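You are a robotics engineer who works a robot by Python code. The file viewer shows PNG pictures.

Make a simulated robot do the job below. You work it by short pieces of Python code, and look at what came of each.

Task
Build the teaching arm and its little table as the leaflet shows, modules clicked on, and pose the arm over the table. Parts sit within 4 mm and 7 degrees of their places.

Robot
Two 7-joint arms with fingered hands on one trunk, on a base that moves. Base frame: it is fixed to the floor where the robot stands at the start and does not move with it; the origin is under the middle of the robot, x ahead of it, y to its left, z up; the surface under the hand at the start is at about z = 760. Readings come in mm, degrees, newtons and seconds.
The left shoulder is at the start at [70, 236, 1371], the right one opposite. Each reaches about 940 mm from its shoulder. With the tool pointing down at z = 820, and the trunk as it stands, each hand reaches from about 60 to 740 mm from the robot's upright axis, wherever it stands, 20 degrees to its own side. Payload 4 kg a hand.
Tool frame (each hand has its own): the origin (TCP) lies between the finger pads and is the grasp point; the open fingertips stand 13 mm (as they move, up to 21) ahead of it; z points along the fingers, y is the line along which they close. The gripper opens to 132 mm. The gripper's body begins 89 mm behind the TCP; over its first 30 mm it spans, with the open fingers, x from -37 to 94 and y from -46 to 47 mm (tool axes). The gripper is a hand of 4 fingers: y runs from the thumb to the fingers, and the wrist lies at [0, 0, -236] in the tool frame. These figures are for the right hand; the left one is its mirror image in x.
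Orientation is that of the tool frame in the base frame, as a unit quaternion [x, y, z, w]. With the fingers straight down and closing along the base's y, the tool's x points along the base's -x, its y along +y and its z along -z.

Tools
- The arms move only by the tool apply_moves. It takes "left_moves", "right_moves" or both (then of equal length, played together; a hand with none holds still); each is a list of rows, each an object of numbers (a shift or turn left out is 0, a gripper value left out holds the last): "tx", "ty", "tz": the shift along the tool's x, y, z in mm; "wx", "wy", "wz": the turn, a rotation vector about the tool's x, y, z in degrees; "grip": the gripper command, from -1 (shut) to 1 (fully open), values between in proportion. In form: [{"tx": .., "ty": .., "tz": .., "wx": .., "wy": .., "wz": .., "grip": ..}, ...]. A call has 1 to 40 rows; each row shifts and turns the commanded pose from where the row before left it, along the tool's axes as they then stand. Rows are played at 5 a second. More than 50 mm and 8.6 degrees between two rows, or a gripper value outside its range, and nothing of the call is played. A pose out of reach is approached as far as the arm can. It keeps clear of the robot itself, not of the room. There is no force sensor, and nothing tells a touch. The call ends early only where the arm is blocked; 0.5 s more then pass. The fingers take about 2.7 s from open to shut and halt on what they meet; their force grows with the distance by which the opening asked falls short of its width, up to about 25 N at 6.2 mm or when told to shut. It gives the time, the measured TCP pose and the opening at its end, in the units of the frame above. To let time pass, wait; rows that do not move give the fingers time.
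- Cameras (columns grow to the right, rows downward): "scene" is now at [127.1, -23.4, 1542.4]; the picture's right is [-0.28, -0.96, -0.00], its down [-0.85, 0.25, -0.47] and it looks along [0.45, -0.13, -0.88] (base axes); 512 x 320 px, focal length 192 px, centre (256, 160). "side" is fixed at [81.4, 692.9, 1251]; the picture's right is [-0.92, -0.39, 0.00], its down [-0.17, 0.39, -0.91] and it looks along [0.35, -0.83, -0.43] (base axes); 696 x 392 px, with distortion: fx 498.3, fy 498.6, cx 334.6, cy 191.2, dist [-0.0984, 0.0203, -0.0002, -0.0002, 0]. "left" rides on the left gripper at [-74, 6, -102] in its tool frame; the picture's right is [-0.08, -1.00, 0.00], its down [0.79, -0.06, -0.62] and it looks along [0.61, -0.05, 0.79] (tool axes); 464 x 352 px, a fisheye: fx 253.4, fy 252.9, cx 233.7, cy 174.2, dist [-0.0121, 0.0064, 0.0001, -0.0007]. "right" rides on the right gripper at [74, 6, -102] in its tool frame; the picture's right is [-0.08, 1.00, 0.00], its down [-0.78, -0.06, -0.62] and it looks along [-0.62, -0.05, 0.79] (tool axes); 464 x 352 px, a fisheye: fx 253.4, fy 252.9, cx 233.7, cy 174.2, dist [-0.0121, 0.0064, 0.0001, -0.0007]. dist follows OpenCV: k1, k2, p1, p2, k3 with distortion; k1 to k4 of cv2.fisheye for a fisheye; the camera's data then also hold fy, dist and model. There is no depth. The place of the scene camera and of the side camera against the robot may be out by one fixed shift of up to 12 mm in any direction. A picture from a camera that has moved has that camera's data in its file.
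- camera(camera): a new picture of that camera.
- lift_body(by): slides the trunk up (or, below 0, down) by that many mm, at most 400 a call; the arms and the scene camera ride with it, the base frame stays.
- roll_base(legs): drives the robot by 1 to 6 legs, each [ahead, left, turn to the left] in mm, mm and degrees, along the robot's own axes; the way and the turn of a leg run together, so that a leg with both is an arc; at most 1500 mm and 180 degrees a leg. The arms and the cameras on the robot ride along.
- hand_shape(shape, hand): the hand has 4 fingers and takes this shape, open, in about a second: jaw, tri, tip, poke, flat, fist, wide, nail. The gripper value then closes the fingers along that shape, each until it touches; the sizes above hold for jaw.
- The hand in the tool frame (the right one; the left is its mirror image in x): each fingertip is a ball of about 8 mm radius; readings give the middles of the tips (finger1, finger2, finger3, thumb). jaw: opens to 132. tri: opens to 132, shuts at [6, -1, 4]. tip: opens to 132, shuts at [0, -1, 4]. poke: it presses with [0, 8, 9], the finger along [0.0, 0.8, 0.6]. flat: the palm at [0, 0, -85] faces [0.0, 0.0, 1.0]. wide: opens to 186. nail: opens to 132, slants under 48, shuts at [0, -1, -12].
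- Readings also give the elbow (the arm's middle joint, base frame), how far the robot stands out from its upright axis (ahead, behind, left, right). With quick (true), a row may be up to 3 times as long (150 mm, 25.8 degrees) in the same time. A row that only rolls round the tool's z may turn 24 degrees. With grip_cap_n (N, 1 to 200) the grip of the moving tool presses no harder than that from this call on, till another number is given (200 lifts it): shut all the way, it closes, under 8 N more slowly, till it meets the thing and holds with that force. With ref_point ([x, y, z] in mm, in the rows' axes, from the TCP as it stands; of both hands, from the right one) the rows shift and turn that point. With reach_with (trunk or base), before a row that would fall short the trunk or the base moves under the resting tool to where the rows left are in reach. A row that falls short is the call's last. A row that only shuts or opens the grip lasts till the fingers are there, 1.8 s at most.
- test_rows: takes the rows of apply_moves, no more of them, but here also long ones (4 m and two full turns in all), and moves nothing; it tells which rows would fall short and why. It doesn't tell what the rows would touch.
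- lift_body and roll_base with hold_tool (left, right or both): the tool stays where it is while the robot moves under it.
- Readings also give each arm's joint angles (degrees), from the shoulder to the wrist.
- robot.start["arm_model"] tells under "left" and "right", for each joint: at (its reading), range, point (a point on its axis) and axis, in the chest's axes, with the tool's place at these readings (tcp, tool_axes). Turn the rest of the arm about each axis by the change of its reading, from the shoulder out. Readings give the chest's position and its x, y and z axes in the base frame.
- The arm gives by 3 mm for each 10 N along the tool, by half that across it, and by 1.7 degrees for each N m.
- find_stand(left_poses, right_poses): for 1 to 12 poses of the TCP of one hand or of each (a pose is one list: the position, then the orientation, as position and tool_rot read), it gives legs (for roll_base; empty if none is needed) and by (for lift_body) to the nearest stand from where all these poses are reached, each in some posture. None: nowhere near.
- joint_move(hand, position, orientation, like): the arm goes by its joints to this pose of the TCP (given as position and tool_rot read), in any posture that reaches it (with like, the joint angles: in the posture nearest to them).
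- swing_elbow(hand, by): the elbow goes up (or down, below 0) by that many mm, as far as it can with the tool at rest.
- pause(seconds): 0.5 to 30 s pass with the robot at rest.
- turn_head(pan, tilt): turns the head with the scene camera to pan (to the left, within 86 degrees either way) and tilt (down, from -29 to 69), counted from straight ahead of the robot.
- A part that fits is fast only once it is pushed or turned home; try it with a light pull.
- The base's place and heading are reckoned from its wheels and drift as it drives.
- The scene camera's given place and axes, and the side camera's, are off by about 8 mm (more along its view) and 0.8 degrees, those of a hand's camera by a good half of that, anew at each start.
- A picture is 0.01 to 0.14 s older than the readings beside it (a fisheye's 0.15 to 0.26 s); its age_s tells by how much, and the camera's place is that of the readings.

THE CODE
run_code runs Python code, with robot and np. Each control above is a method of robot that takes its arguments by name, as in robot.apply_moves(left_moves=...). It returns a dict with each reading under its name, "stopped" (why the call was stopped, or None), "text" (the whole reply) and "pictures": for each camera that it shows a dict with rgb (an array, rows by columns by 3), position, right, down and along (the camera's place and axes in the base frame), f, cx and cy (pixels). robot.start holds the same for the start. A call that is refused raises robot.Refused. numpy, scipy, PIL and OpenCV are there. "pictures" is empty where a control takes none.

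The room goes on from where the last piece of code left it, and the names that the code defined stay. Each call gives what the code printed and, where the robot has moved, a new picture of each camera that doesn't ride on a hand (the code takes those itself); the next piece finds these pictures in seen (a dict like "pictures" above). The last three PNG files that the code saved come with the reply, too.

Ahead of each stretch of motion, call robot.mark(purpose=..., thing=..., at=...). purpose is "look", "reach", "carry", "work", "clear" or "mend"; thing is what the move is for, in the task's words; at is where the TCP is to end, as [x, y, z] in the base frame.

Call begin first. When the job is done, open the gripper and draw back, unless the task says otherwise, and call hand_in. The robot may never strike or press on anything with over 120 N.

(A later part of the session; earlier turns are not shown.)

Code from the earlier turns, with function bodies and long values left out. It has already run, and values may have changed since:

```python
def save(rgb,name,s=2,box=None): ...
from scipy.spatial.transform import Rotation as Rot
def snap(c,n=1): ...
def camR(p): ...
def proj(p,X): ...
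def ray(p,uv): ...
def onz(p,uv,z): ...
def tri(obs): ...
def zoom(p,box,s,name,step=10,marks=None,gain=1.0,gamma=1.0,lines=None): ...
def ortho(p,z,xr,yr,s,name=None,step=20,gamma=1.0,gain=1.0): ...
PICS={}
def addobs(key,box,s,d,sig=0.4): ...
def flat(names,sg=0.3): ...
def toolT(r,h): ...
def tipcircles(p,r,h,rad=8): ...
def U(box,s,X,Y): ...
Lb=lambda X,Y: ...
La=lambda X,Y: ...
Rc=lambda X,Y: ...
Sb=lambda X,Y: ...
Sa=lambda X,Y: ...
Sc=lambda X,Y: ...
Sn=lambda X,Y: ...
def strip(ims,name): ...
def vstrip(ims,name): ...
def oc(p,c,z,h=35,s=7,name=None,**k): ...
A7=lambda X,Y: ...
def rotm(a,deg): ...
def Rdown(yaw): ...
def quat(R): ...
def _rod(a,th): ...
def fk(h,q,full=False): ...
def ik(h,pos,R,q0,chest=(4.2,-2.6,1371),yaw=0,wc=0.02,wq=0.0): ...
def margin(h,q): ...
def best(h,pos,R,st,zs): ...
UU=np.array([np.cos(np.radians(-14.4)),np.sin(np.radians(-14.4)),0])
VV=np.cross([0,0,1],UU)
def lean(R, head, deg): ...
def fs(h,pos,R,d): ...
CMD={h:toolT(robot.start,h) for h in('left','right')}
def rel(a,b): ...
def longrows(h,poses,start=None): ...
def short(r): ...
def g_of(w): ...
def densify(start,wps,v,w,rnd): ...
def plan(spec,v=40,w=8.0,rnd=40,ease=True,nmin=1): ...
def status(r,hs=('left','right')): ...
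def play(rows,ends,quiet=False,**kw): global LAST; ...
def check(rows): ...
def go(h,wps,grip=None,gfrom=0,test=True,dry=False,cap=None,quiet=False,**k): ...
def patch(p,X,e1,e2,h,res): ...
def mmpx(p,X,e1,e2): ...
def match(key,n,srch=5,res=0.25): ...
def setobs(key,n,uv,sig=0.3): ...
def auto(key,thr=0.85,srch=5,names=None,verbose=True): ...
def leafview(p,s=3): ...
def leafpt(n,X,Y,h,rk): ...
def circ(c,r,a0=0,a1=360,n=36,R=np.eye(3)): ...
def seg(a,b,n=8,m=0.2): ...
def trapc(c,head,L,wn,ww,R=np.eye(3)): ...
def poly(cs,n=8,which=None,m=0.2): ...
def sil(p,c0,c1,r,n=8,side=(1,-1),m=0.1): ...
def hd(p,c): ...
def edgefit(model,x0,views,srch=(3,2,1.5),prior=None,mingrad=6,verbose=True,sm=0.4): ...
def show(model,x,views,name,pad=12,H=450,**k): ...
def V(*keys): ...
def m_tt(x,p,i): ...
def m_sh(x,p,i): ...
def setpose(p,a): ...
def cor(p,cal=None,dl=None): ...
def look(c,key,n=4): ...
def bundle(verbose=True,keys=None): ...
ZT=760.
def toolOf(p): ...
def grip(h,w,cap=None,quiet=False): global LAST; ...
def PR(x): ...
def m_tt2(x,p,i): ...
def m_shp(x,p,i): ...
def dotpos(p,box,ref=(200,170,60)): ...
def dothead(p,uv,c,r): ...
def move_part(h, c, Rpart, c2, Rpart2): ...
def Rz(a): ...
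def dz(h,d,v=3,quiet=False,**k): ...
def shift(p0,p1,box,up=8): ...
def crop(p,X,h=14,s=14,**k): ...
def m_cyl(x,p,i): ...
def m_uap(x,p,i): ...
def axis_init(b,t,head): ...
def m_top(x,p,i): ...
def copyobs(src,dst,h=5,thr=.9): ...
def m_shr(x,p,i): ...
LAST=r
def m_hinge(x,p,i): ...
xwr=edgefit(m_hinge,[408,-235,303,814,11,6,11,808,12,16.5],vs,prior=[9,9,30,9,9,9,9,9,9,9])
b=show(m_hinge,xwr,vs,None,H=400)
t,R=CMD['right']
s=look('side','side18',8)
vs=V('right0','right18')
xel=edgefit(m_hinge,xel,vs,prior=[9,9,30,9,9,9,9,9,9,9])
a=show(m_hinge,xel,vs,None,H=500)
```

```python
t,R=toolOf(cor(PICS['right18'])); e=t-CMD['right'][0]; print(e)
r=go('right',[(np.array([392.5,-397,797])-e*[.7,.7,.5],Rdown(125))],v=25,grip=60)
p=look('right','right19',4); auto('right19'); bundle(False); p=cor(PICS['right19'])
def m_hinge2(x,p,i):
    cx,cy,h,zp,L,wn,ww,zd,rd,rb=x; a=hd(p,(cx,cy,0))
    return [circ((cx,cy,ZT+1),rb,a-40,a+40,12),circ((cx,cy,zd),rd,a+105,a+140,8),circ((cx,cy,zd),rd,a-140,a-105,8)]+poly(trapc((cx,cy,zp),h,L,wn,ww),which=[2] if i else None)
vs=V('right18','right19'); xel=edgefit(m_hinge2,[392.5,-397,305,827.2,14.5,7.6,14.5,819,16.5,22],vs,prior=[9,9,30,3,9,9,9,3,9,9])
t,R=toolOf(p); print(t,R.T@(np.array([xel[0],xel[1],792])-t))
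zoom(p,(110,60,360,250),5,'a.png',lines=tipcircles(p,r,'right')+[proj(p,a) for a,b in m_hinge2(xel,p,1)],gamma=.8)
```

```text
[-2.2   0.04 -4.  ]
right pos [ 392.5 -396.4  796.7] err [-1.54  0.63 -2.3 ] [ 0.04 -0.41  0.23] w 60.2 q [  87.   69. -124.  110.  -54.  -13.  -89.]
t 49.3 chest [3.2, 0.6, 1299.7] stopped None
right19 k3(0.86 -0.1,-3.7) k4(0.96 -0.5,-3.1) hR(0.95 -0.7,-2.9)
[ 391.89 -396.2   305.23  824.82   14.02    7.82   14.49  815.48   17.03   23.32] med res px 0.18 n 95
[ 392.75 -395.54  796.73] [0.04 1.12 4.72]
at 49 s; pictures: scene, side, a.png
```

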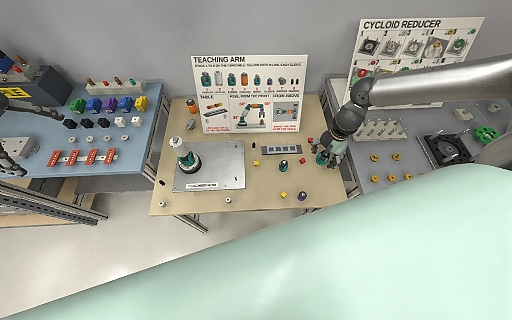

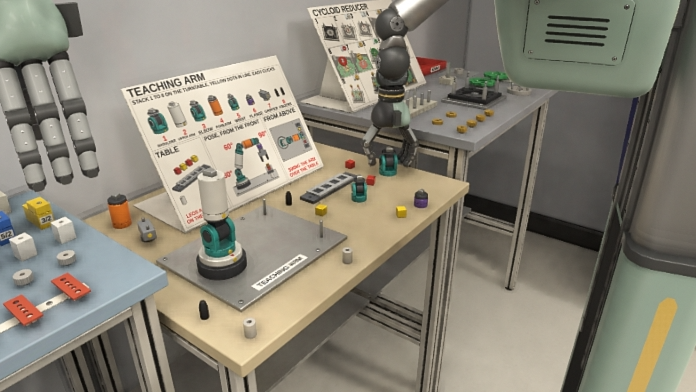

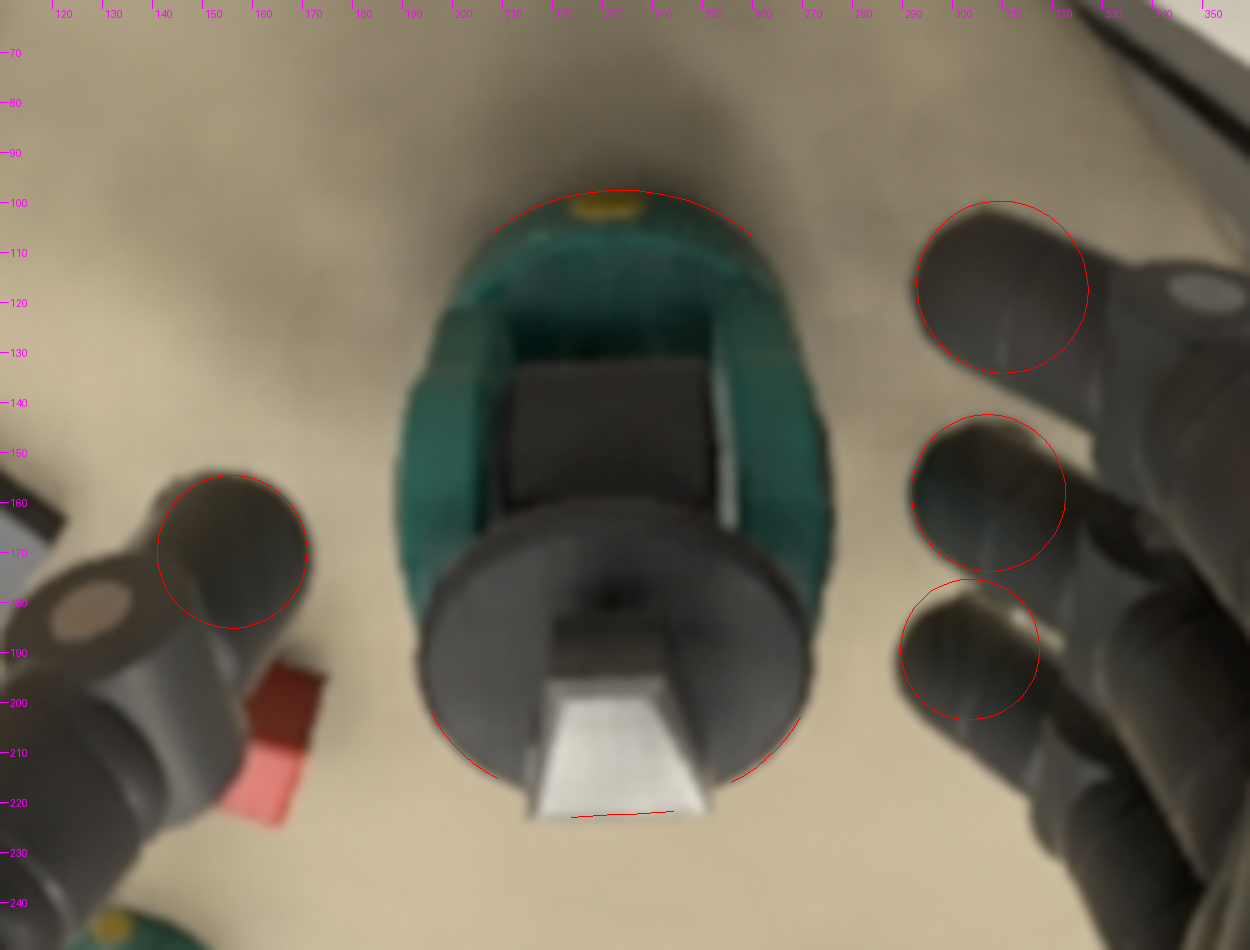

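```python
def m_uat(x,p,i):
    cx,cy,z,r,h=x; a=hd(p,(cx,cy,0))
    return [circ((cx,cy,z-.7),r,a+85,a+130,8),circ((cx,cy,z-.7),r,a-130,a-85,8)]+sil(p,(cx,cy,z-30),(cx,cy,z-2),r,8)+poly(trapc((cx,cy,z+8.5),h,16,8.6,16.2))
v2=V('side18','left18'); xt=edgefit(m_uat,[530.7,110.2,938,20.3,165],v2); a=show(m_uat,xt,v2,None)
r=grip('right',0)
p=look('right','right20')
Rp=Rdown(125+165.1-305.1); off=Rp@np.array([0,-1.5,0]); tgt=np.array([530.7-off[0],110.2-off[1],996])
robot.mark(purpose='carry',thing='elbow module',at=[float(tgt[0]),float(tgt[1]),975])
t,R=CMD['right']
r=go('right',[((t[0],t[1],900),R),((455,-140,1010),Rdown(55)),((tgt[0],tgt[1],1030),Rp),(tgt,Rp)],v=40,rnd=30)
print(r['right_fingertips'])
p=look('right','right21',6); s=look('side','side21',8); l=look('left','left21',8); auto('right21'); copyobs('left14','left21')
zoom(p,(0,0,464,352),3,'a.png',step=20,gamma=.9)
vstrip([a,strip([zoom(p,(170,40,290,240),4,None,gamma=.8),zoom(s,(175,100,245,200),8,None,gamma=.9),zoom(l,(285,215,355,315),8,None,gamma=.9)],None)],'b.png')
```

```text
[531.03 109.31 937.98  21.1  162.03] med res px 0.28 n 112
right pos [ 392.5 -396.5  797. ] err [-1.54  0.53 -2.  ] [ 0.04 -0.41  0.23] w 30.7 q [  87.   69. -124.  110.  -54.  -13.  -89.]
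t 51.0 chest [3.1, 0.5, 1299.7] stopped None
[[23.6, 16.0, 5.8], [0.4, 25.0, 5.6], [-22.4, 16.7, 4.9], [0.4, -30.1, 3.8]]
right pos [531.  110.8 995.5] err [-0.09 -0.85 -0.5 ] [ 0.2  -0.26 -0.17] w 0.1 q [ 105.  -10. -112.   71.  -71.   22.   98.]
t 56.6 chest [5.1, 2.0, 1303.1] stopped None
[[22.7, -9.2, -1.0], [-0.3, 8.4, 7.3], [-23.0, -8.8, -0.5], [0.0, -2.2, -0.1]]
right21 k1(0.96 1.0,-1.4) k2(0.96 0.7,-1.4) k3(0.96 0.8,-1.2) k4(0.93 1.0,-1.2) hL(0.97 0.7,-1.5) Lsw(0.94 -0.2,1.1) L90(0.94 0.5,0.4) Lgr(0.98 0.5,0.7) Lfo(0.99 0.6,0.5) Ltt(0.89 0.2,0.7) Lcu(0.99 0.4,0.8)
at 57 s; pictures: scene, side, a.png, b.png
```

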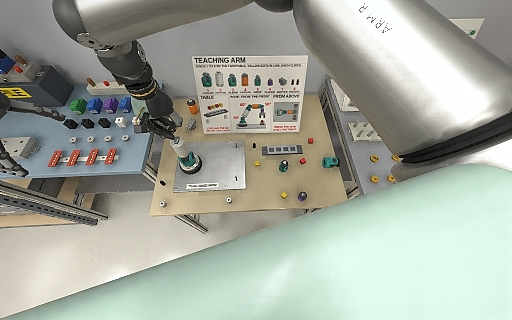

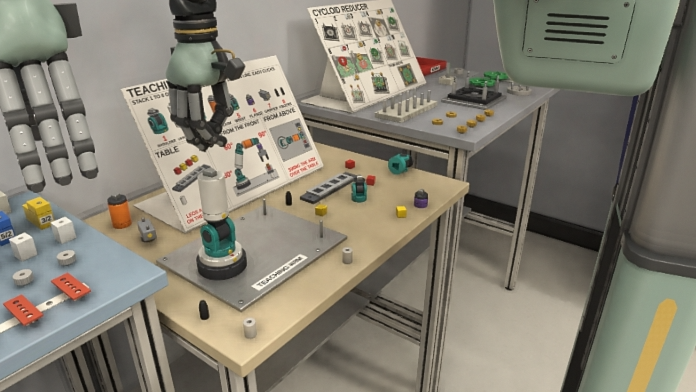

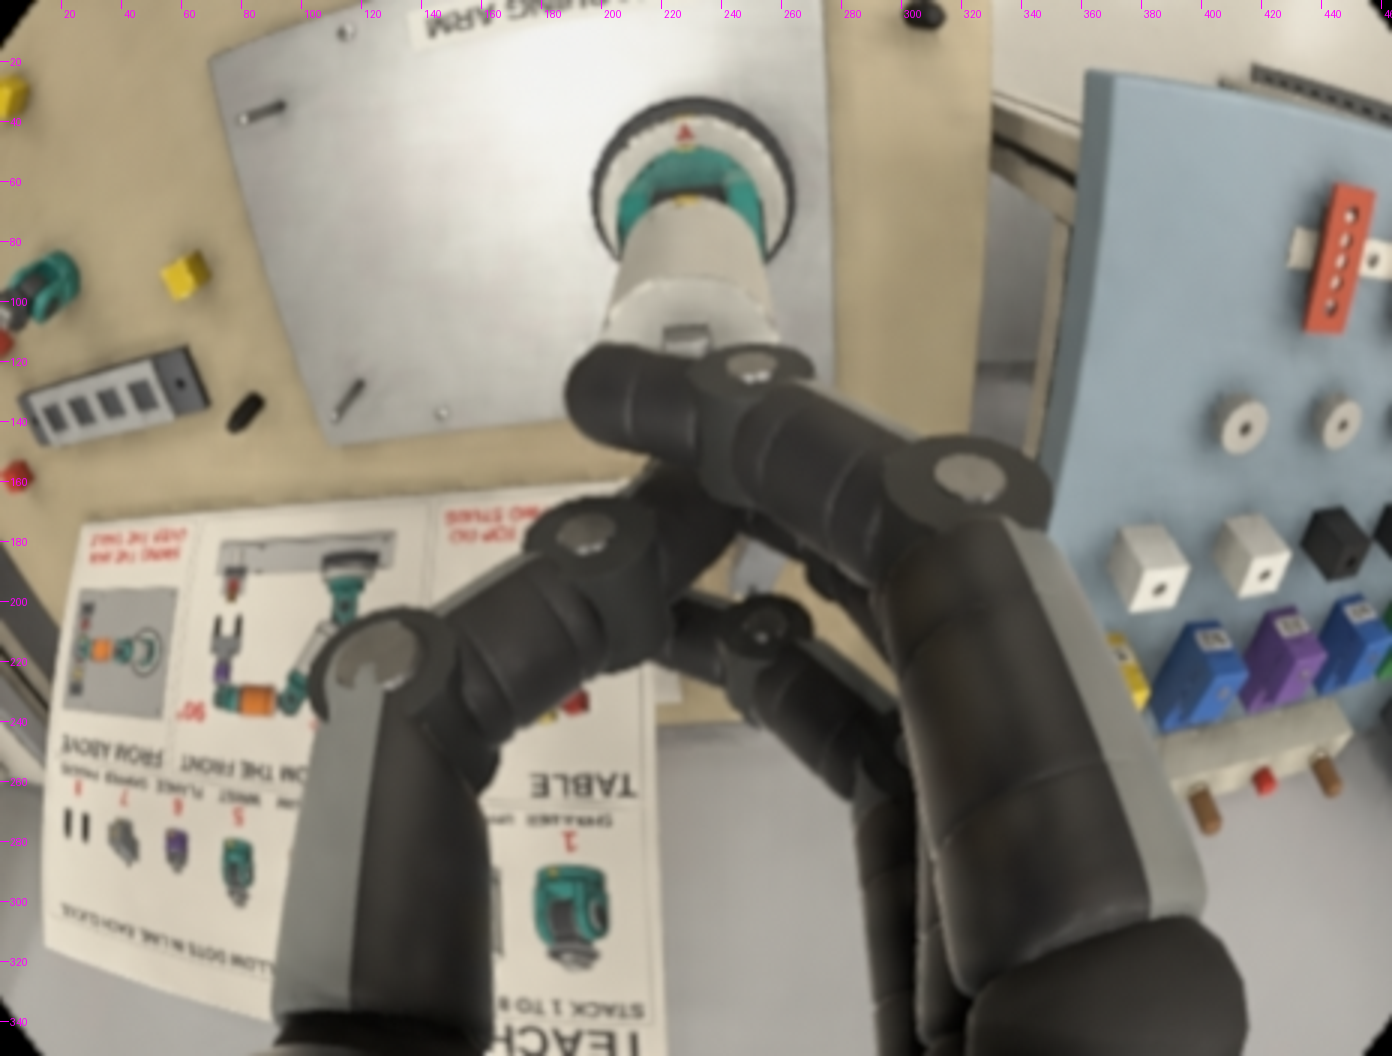

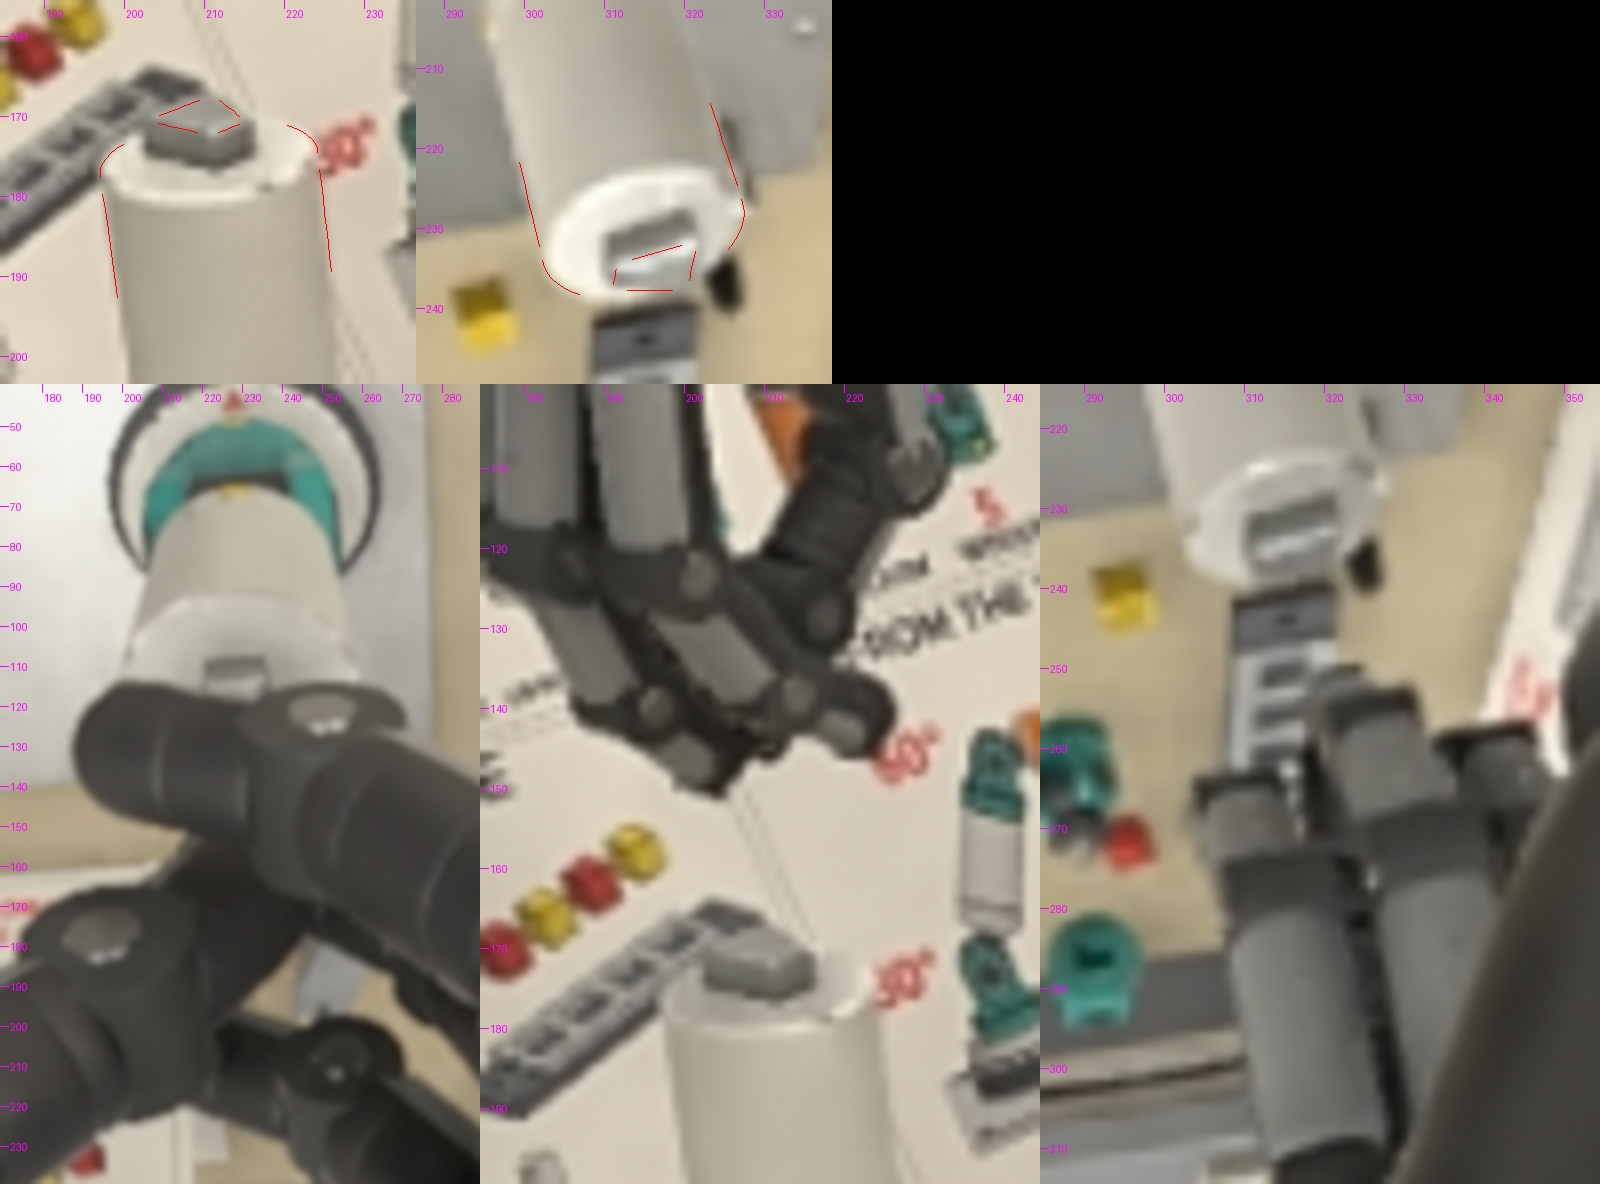

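```python
sc=look('scene','scene21',8)
strip([zoom(PICS['right20'],(140,70,330,250),5,None,gamma=.8),zoom(PICS['right19'],(140,70,330,250),4,None,gamma=.8)],'a.png')
strip([zoom(PICS['side21'],(370,135,440,200),12,None,gamma=.9),zoom(sc,(305,140,355,190),14,None)],'b.png')
```

```text
at 57 s; pictures: a.png, b.png
```

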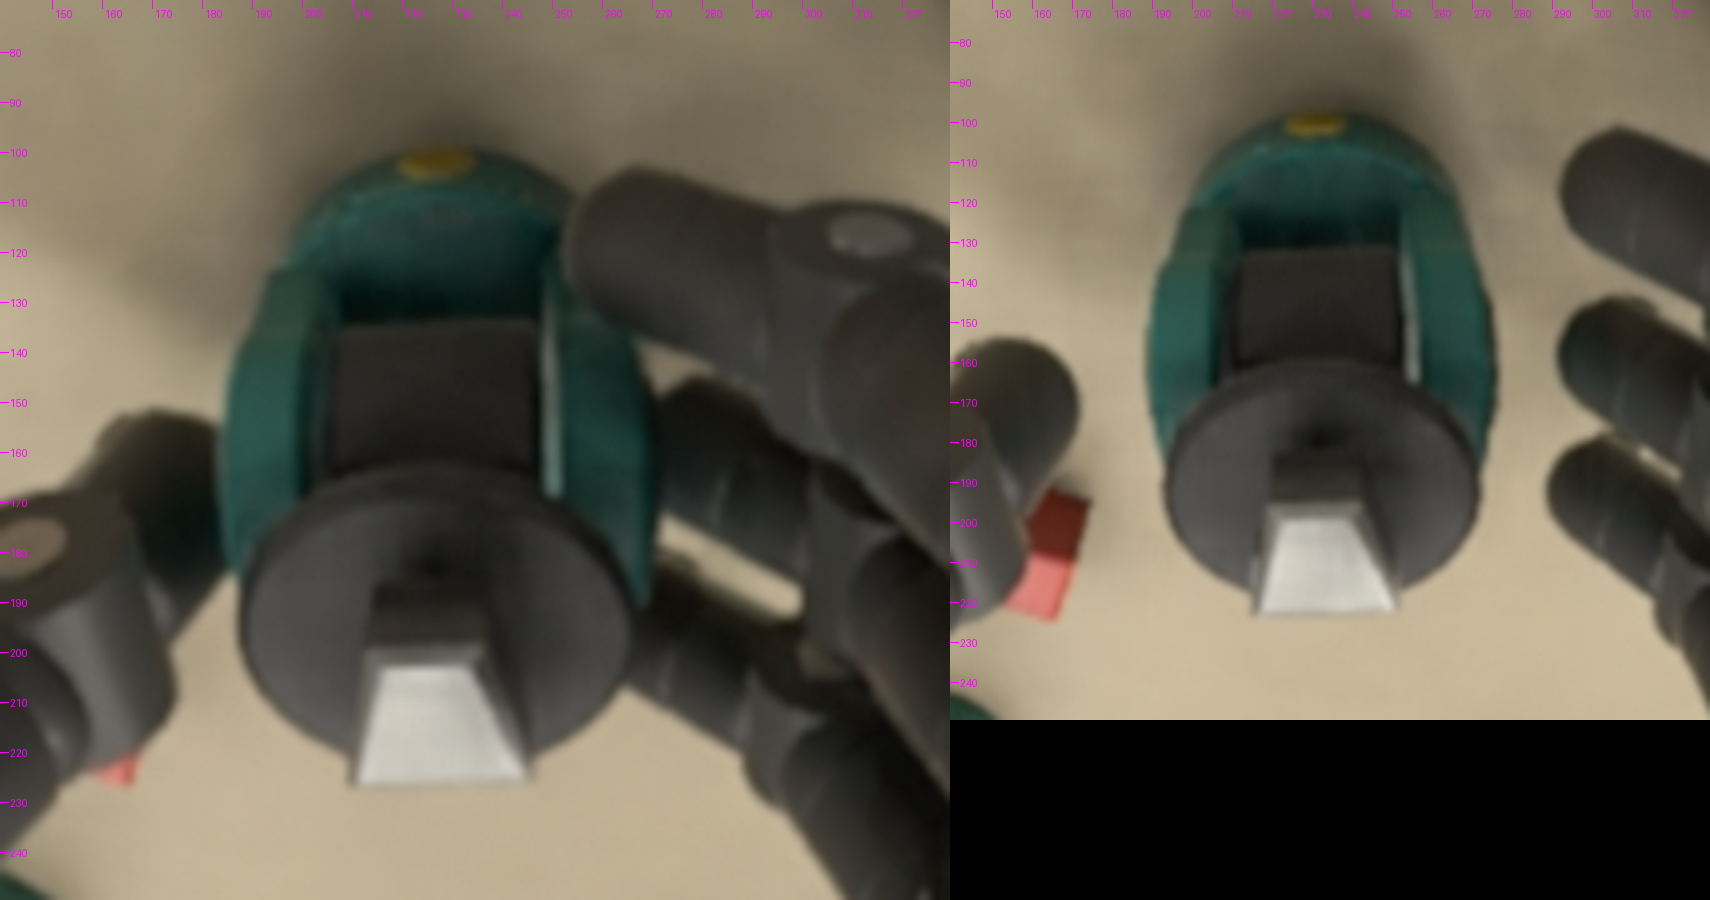

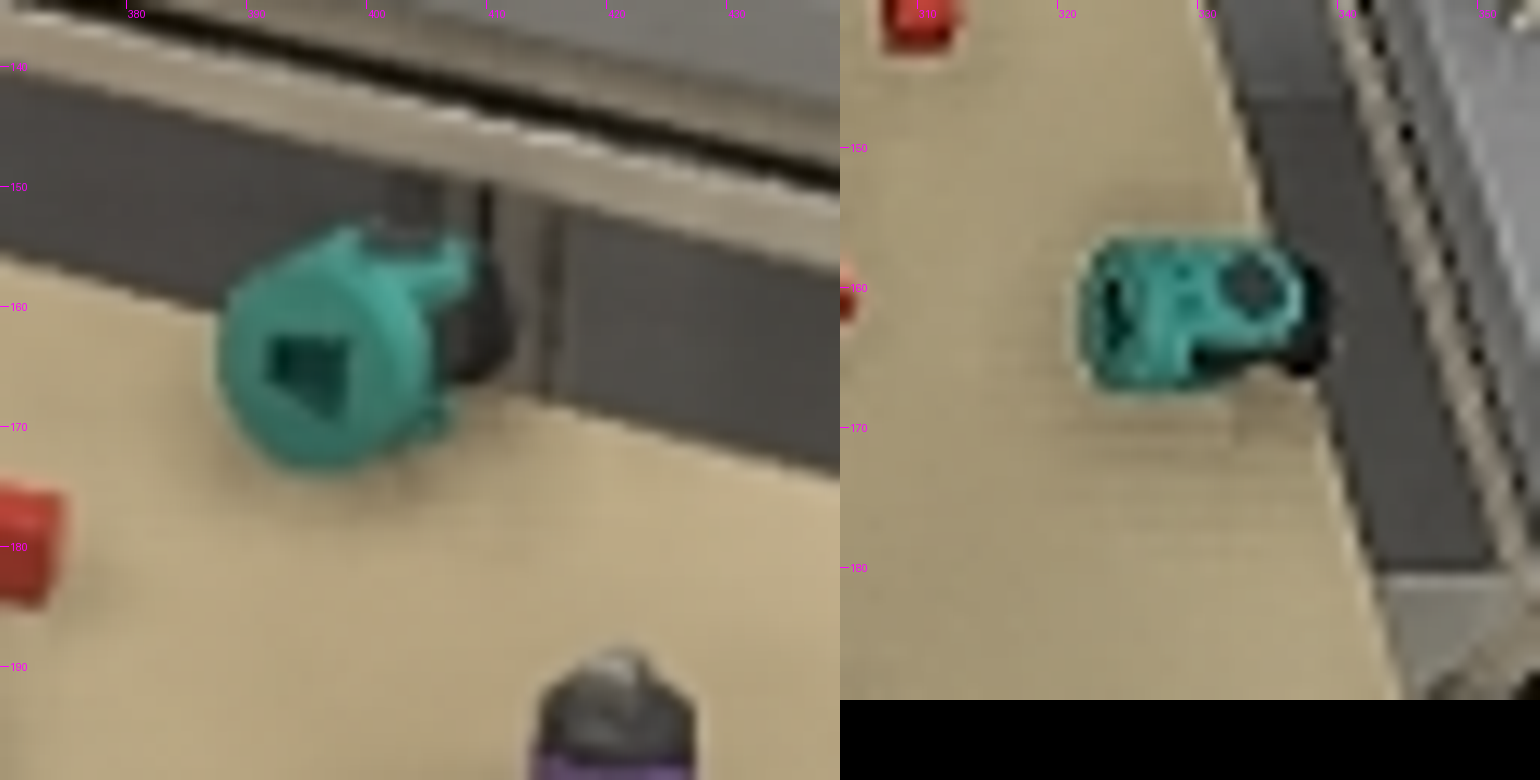

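```python
s=cor(PICS['side21']); sc=cor(PICS['scene21']); l=cor(PICS['left21'])
print(tri([(s,U((370,135),12,318,372)),(sc,U((305,140),14,1115-840,315)),(l,U((285,215),8,1097-1040,958-384))]))
print('cap',onz(sc,U((305,140),14,1252-840,288),801),onz(s,U((370,135),12,405,240),801))
print('grey table',tri([(s,U((370,135),12,420,125)),(sc,U((305,140),14,1490-840,250))]), 'edge',onz(sc,U((305,140),14,1315-840,390),760))
def frame(z,y):
    z=np.array(z,float); z/=np.linalg.norm(z); y=np.array(y,float); y-=z*(y@z); y/=np.linalg.norm(y); return np.stack([np.cross(y,z),y,z],1)
Zp=-VV; Xp=UU; Yp=np.cross(Zp,Xp); Pl=np.stack([Xp,Yp,Zp],1); Ps=Rz(165.1)
hub=np.array([358,-420,781.]); ch=np.array(LAST['chest position']); q=np.array(LAST['right_joint angles'])
for tilt in(0,20,35,45):
    for sy in(1,-1):
        a=np.radians(tilt); G=frame([0,-np.cos(a),-np.sin(a)],[sy,0,0])
        R1=Pl@G; R2=Ps@G
        q1,e1,_=ik('right',hub,R1,[80,70,-120,115,-55,-15,0],ch); q2,e2,_=ik('right',(530.7,110.2,968),R2,[80,20,-100,100,-30,0,q1[6]],ch)
        print(tilt,sy,'cam side',R1[:,0].round(1),R2[:,0].round(1),q1.round(0),round(e1),'|',q2.round(0),round(e2))
```

```text
(array([ 372.9 , -397.79,  783.09]), [array([-0.6, -0.6]), array([0.3, 0.1]), array([-0.4, -0.4])])
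cap [ 363.02 -427.58  801.  ] [ 362.22 -427.46  801.  ]
grey table (array([ 367.11, -500.43,  796.89]), [array([4.4, 1.2]), array([-1.7, -2.6])]) edge [ 342.17 -453.8   760.  ]
0 1 cam side [0.2 1.  0. ] [ 0.  0. -1.] [ 50.  76. -85. 108. -60. -18. 131.] 0 | [ 37.  33. -72.  92.  -5.  21. -46.] 0
0 -1 cam side [-0.2 -1.   0. ] [0. 0. 1.] [ 54.  77. -89. 108. -59. -18. -49.] 0 | [  74.   14. -146.   71.   65.   15. -171.] 18
20 1 cam side [0.2 0.9 0.3] [-0.1 -0.3 -0.9] [ 14.  82. -51. 102. -46.   4. 115.] 0 | [ 40.  33. -62. 101. -30.  -1. -43.] 0
20 -1 cam side [-0.2 -0.9 -0.3] [0.1 0.3 0.9] [ 25.  83. -64. 102. -44.   5. -64.] 0 | [  98.   17. -146.   99.   30.   -1. -171.] 13
35 1 cam side [0.2 0.8 0.6] [-0.1 -0.6 -0.8] [  1.  81. -42.  92. -40.  24. 108.] 0 | [ 60.  33. -79. 103. -35.  -9. -25.] 0
35 -1 cam side [-0.2 -0.8 -0.6] [0.1 0.6 0.8] [ 15.  83. -58.  93. -36.  25. -70.] 0 | [ 106.   14. -146.  104.   18.   -5. -171.] 1
45 1 cam side [0.2 0.7 0.7] [-0.2 -0.7 -0.7] [  1.  78. -42.  84. -40.  37. 102.] 0 | [ 68.  28. -82. 101. -45. -11. -16.] 0
45 -1 cam side [-0.2 -0.7 -0.7] [0.2 0.7 0.7] [ 13.  81. -59.  85. -33.  38. -74.] 0 | [ 104.   17. -132.  104.   -6.   -2. -171.] 0
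at 57 s; pictures: none, as the robot has not moved
```

```python
hub=np.array([362.6,-427.5,781.])
robot.mark(purpose='mend',thing='elbow module that slipped and fell over',at=hub.tolist())
r=robot.hand_shape(shape='tip',hand='right'); LAST=r; status(r,['right']); print(r['right_fingertips'])
Zp=np.array([np.cos(np.radians(251)),np.sin(np.radians(251)),0]); Yp=np.array([0,0,1.]); Xp=np.cross(Yp,Zp); Pl=np.stack([Xp,Yp,Zp],1)
a=np.radians(25); G=frame([0,-np.cos(a),-np.sin(a)],[1,0,0]); R1=Pl@G
t,R=CMD['right']
wps=[((505,10,1010),Rdown(-30)),((400,-330,960),Rot.from_matrix(R1).as_matrix()),(hub-R1[:,2]*90,R1)]
go('right',wps,dry=True,v=45); go('right',wps+[(hub,R1)],dry=True,v=45)
```

```text
right pos [531.  111.2 995.6] err [-0.09 -0.45 -0.4 ] [ 0.2  -0.26 -0.17] w 123.7 q [ 105.  -11. -112.   71.  -71.   22.   98.]
t 57.5 chest [5.0, 2.3, 1303.1] stopped None
[[22.7, 94.1, -4.4], [-0.1, 67.4, 7.7], [-23.5, 93.6, -6.3], [0.2, -67.5, 6.4]]
18 every row is in reach
19 every row is in reach
at 58 s; pictures: scene, side
```

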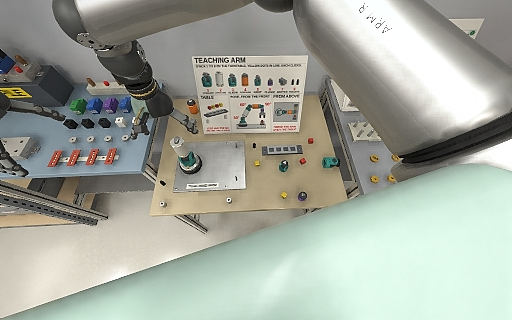

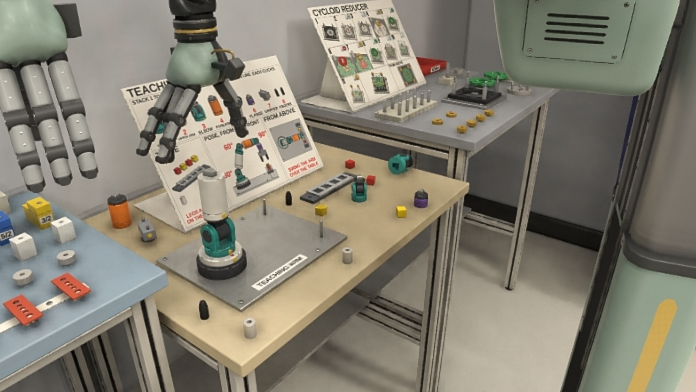

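```python
r=go('right',wps,grip=58,v=45); print(r['right_fingertips'])
p=look('right','right22',6); s=look('side','side22',8); auto('right22')
zoom(p,(0,0,464,352),3,'a.png',step=20,gamma=.85)
```

```text
right pos [ 353.6 -451.6  867.4] err [ 3.38 11.86  4.83] [-0.81 -3.15  4.37] w 57.4 q [  90.   98. -118.  107.  -50.   14.  112.]
t 61.7 chest [2.4, 7.6, 1298.6] stopped None
[[23.2, 102.2, -11.0], [0.4, 35.5, 5.0], [-22.6, 103.2, -12.6], [0.7, -39.5, 3.9]]
right22
at 62 s; pictures: scene, side, a.png
```

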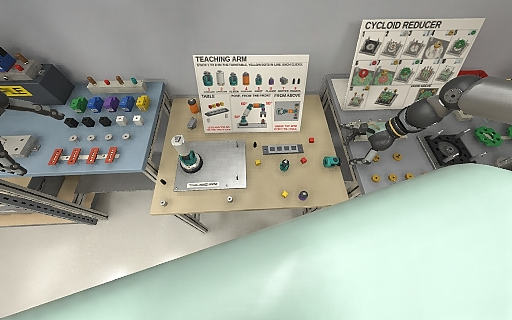

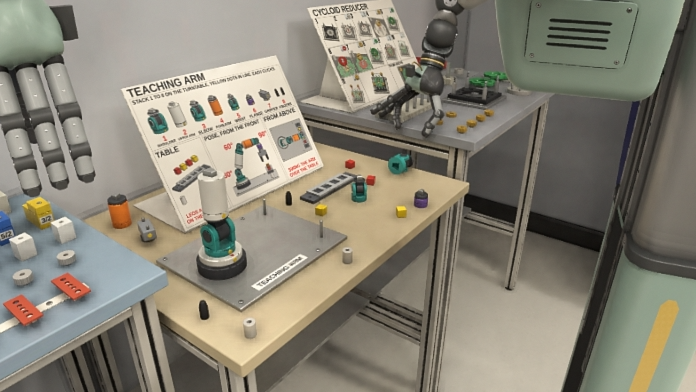

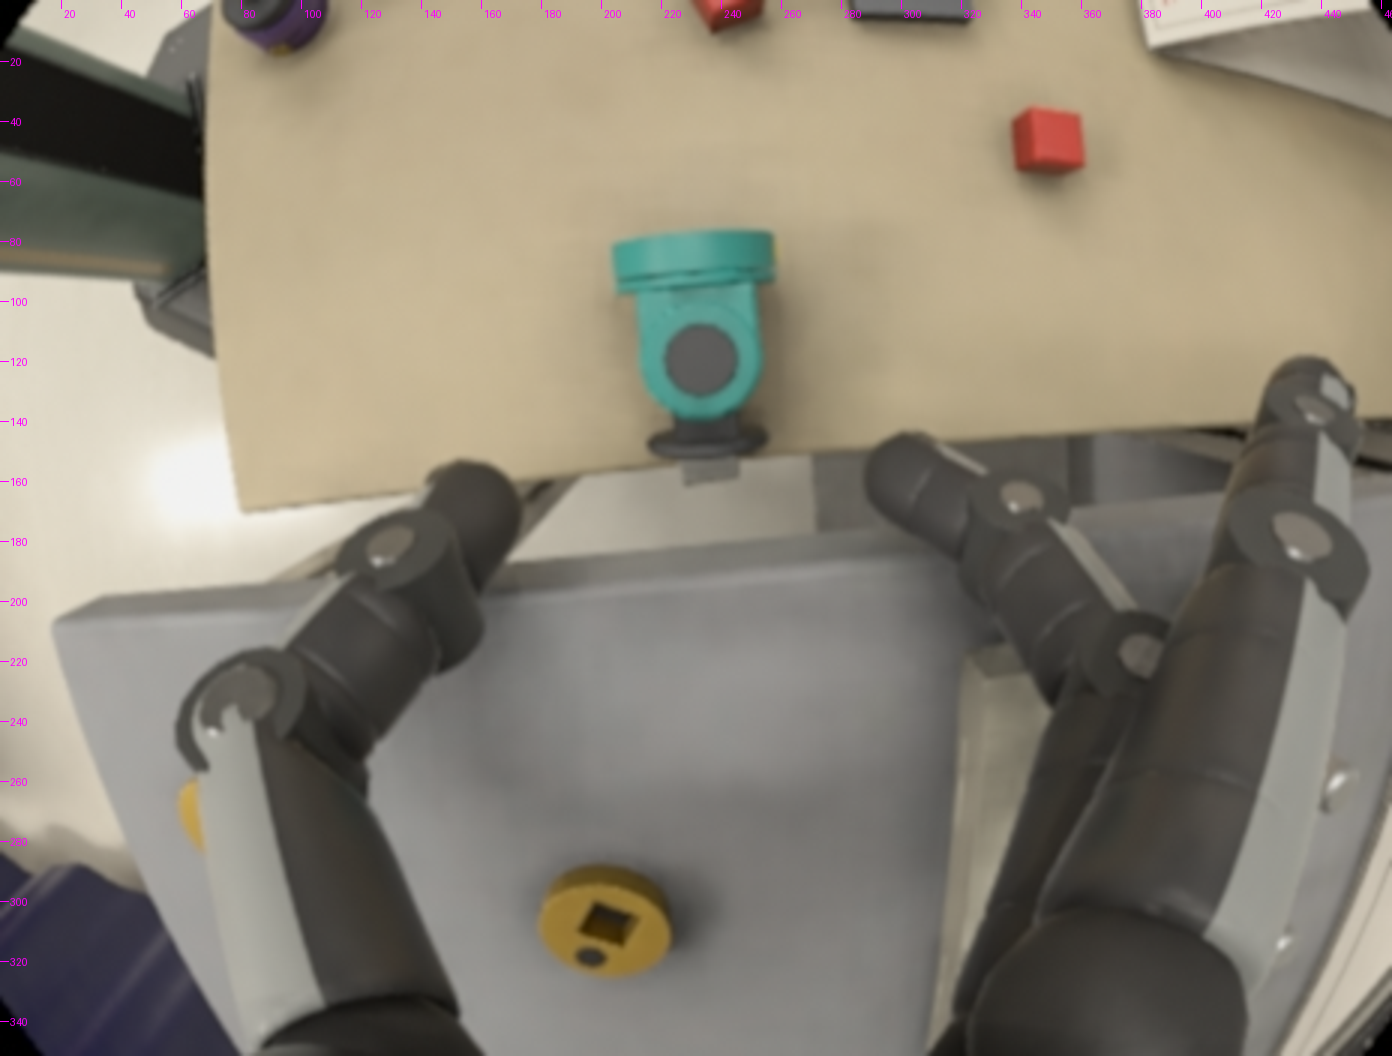

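```python
print(LAST['text'])
sc=look('scene','scene22',4)
ch=np.array(LAST['chest position']); q=np.array(LAST['right_joint angles']); T,R,pts,_=fk('right',q,True); print((pts+ch).round(0),T+ch)
zoom(sc,(320,0,512,200),6,'a.png',marks=proj(sc,pts[2:]+ch))
zoom(PICS['side22'],(340,0,696,200),4,'b.png',gamma=.8)
zoom(PICS['left21'],(150,220,330,352),7,'c.png',gamma=.7)
```

```text
time: 61.7
left_position: [517.3, 388.2, 1079.2]
left_tool_rot: [-0.502, 0.865, -0.005, -0.003]
left_gripper_width: 132.1
left_shape: jaw
left_fingertips: [[-23.2, 74.4, 4.3], [-0.6, 73.9, 5.3], [22.7, 74.5, 4.8], [-0.1, -75.9, 4.5]]
left_joint angles: [125.8, 55.4, -123.9, 99.0, -83.5, 18.8, -81.1]
left_elbow: [258.3, 506.8, 1411.6]
right_position: [353.6, -451.6, 867.4]
right_tool_rot: [0.768, 0.601, 0.189, -0.111]
right_gripper_width: 57.4
right_shape: tip
right_fingertips: [[23.2, 102.2, -11.0], [0.4, 35.5, 5.0], [-22.6, 103.2, -12.6], [0.7, -39.5, 3.9]]
right_joint angles: [89.9, 98.2, -118.0, 107.4, -50.5, 14.5, 112.0]
right_elbow: [48.4, -582.8, 1285.8]
right joints allow a turn about the tool's z of: [50.0, -290.0]
trunk travel left (down, up): [-780.0, 160.0]
robot x, y, heading: [-1.4, 0.0, -0.0]
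stands out: [598.0, 288.0, 595.0, 638.0]
chest position: [2.4, 7.6, 1298.6]
chest axes: [[1.0, 0.0015, -0.0017], [-0.0015, 1.0, -0.0049], [0.0017, 0.0049, 1.0]]
head pan, tilt: [-16.5, 62.0]
[[  68. -153. 1299.]
 [  68. -226. 1299.]
 [  53. -329. 1300.]
 [  45. -574. 1285.]
 [ 295. -556. 1156.]
 [ 311. -543. 1080.]
 [ 320. -521. 1030.]] [ 349.46 -447.53  866.95]
at 62 s; pictures: a.png, b.png, c.png
```

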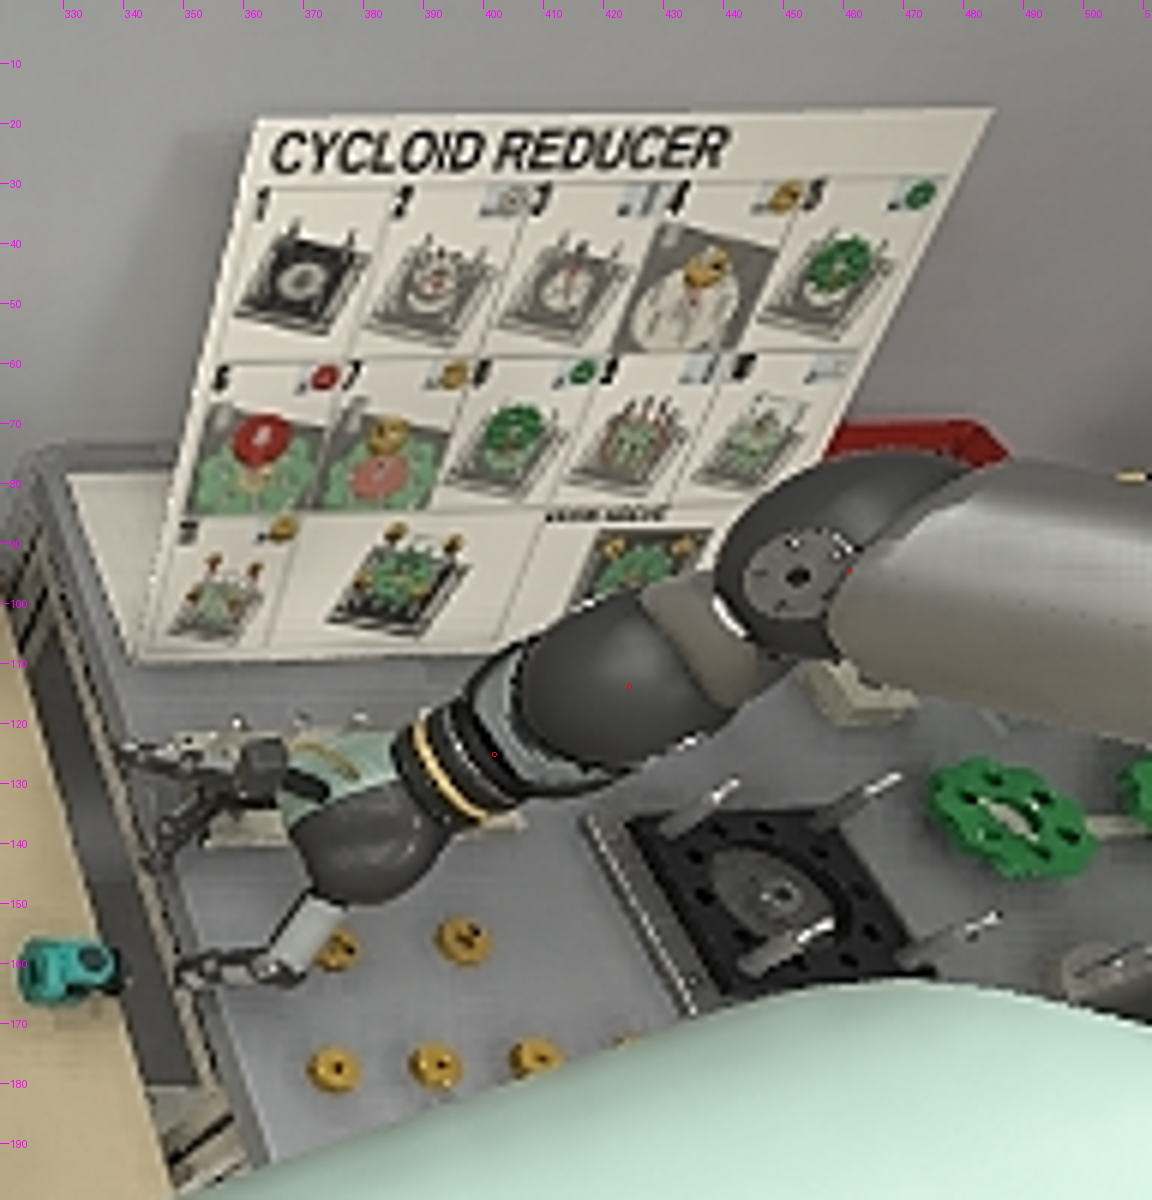

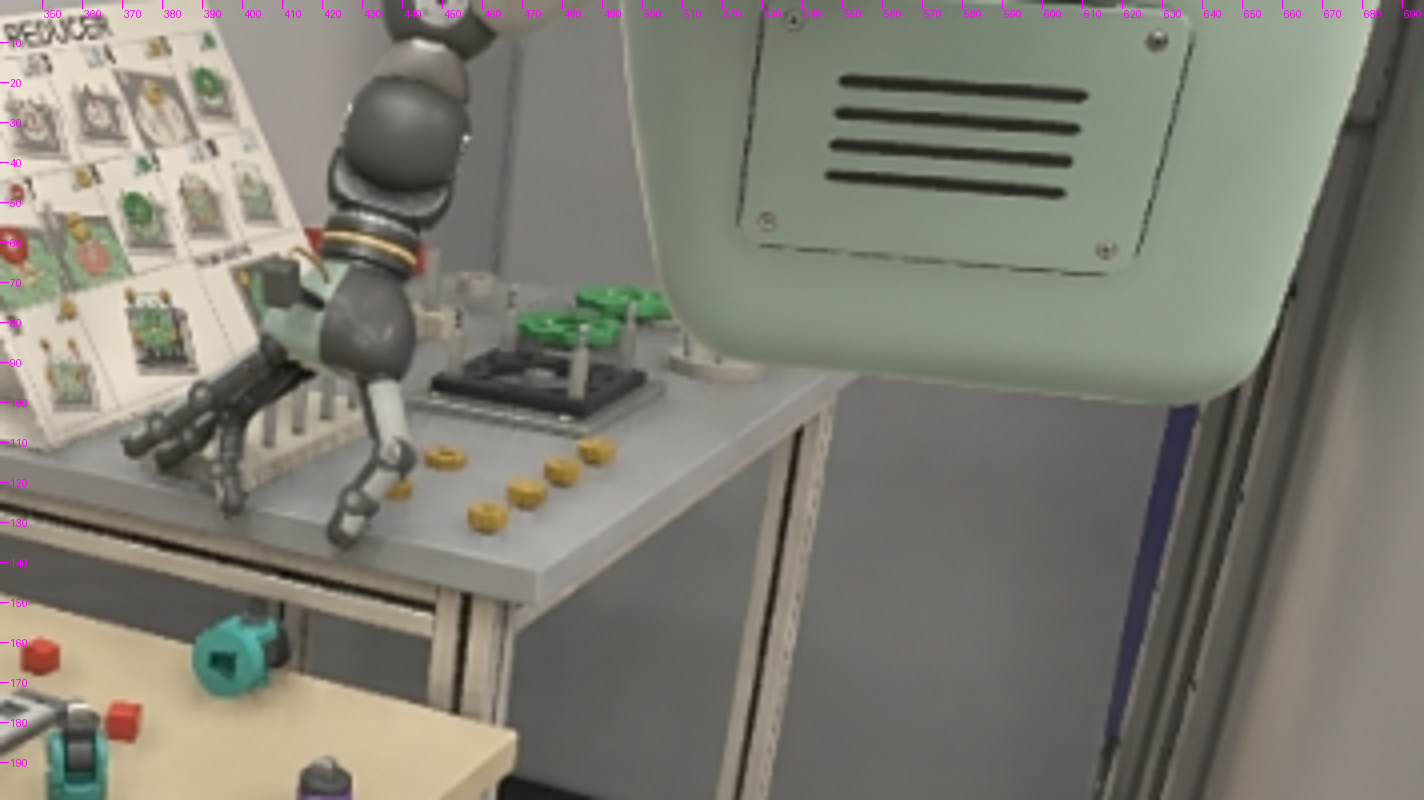

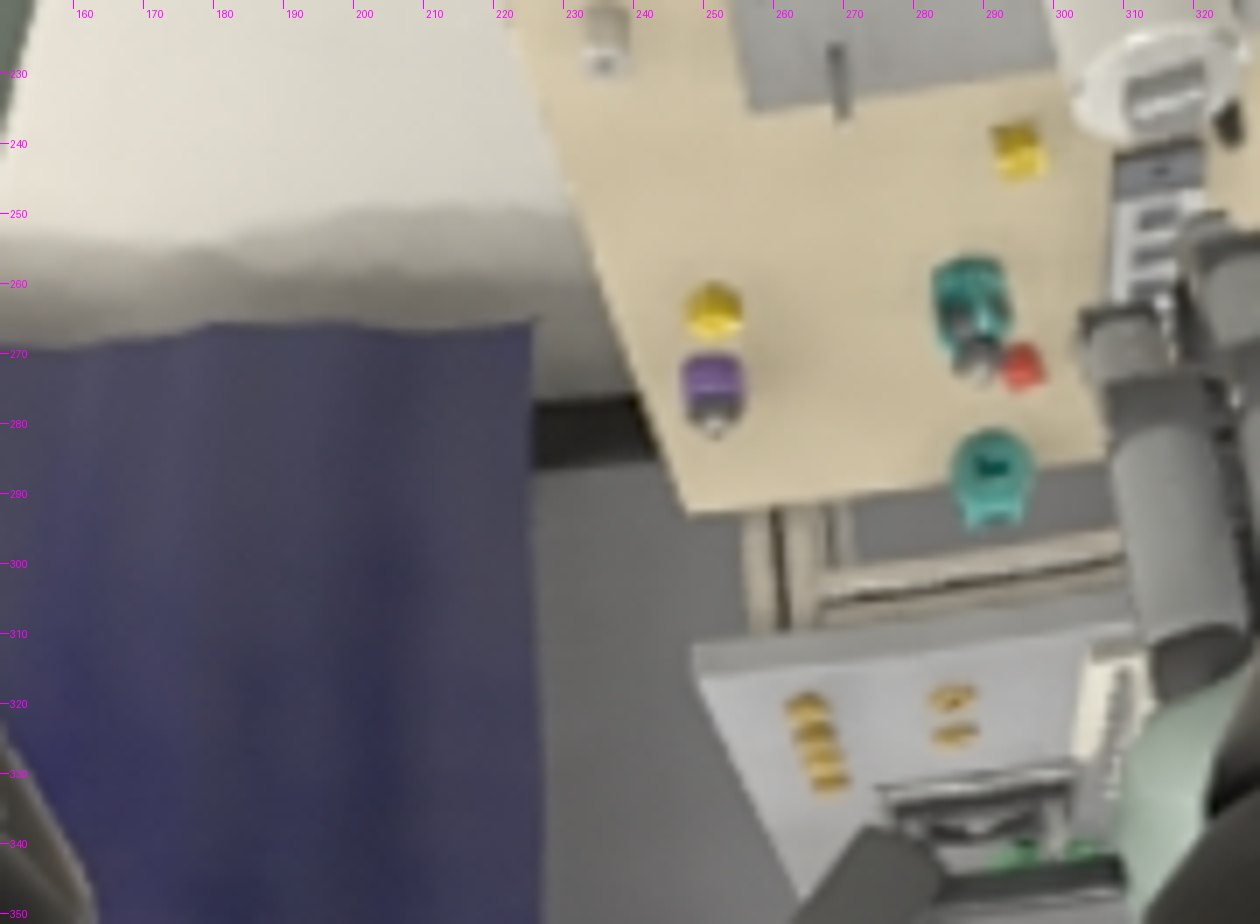

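```python
p=cor(PICS['right22']); s=cor(PICS['side22']); sc=cor(PICS['scene22']); r0=cor(PICS['right0']); s0=cor(PICS['side0'])
print('grey corner top',tri([(p,U((0,0),3,53,623)),(s,U((340,0),4,537,572)),(cor(PICS['left21']),U((150,220),7,695,675))]))
t,R=toolT(LAST,'right'); print('tips',np.array([t+R@np.array(f) for f in LAST['right_fingertips']]))
strip([zoom(r0,(40,30,170,150),6,None),zoom(s0,(360,85,450,135),9,None)],'a.png')
strip([zoom(s,(360,85,450,135),9,None,gamma=.8),zoom(p,(290,170,464,352),4,None,gamma=.7)],'b.png')
```

```text
grey corner top (array([ 193.72, -425.95,  856.32]), [array([-0.6, -1.5]), array([ 1.1, -0.1]), array([ 0.6, -0.2])])
tips [[ 455.36 -461.3   892.98]
 [ 388.76 -458.21  865.06]
 [ 446.67 -502.58  875.06]
 [ 316.2  -439.47  861.93]]
at 62 s; pictures: a.png, b.png
```

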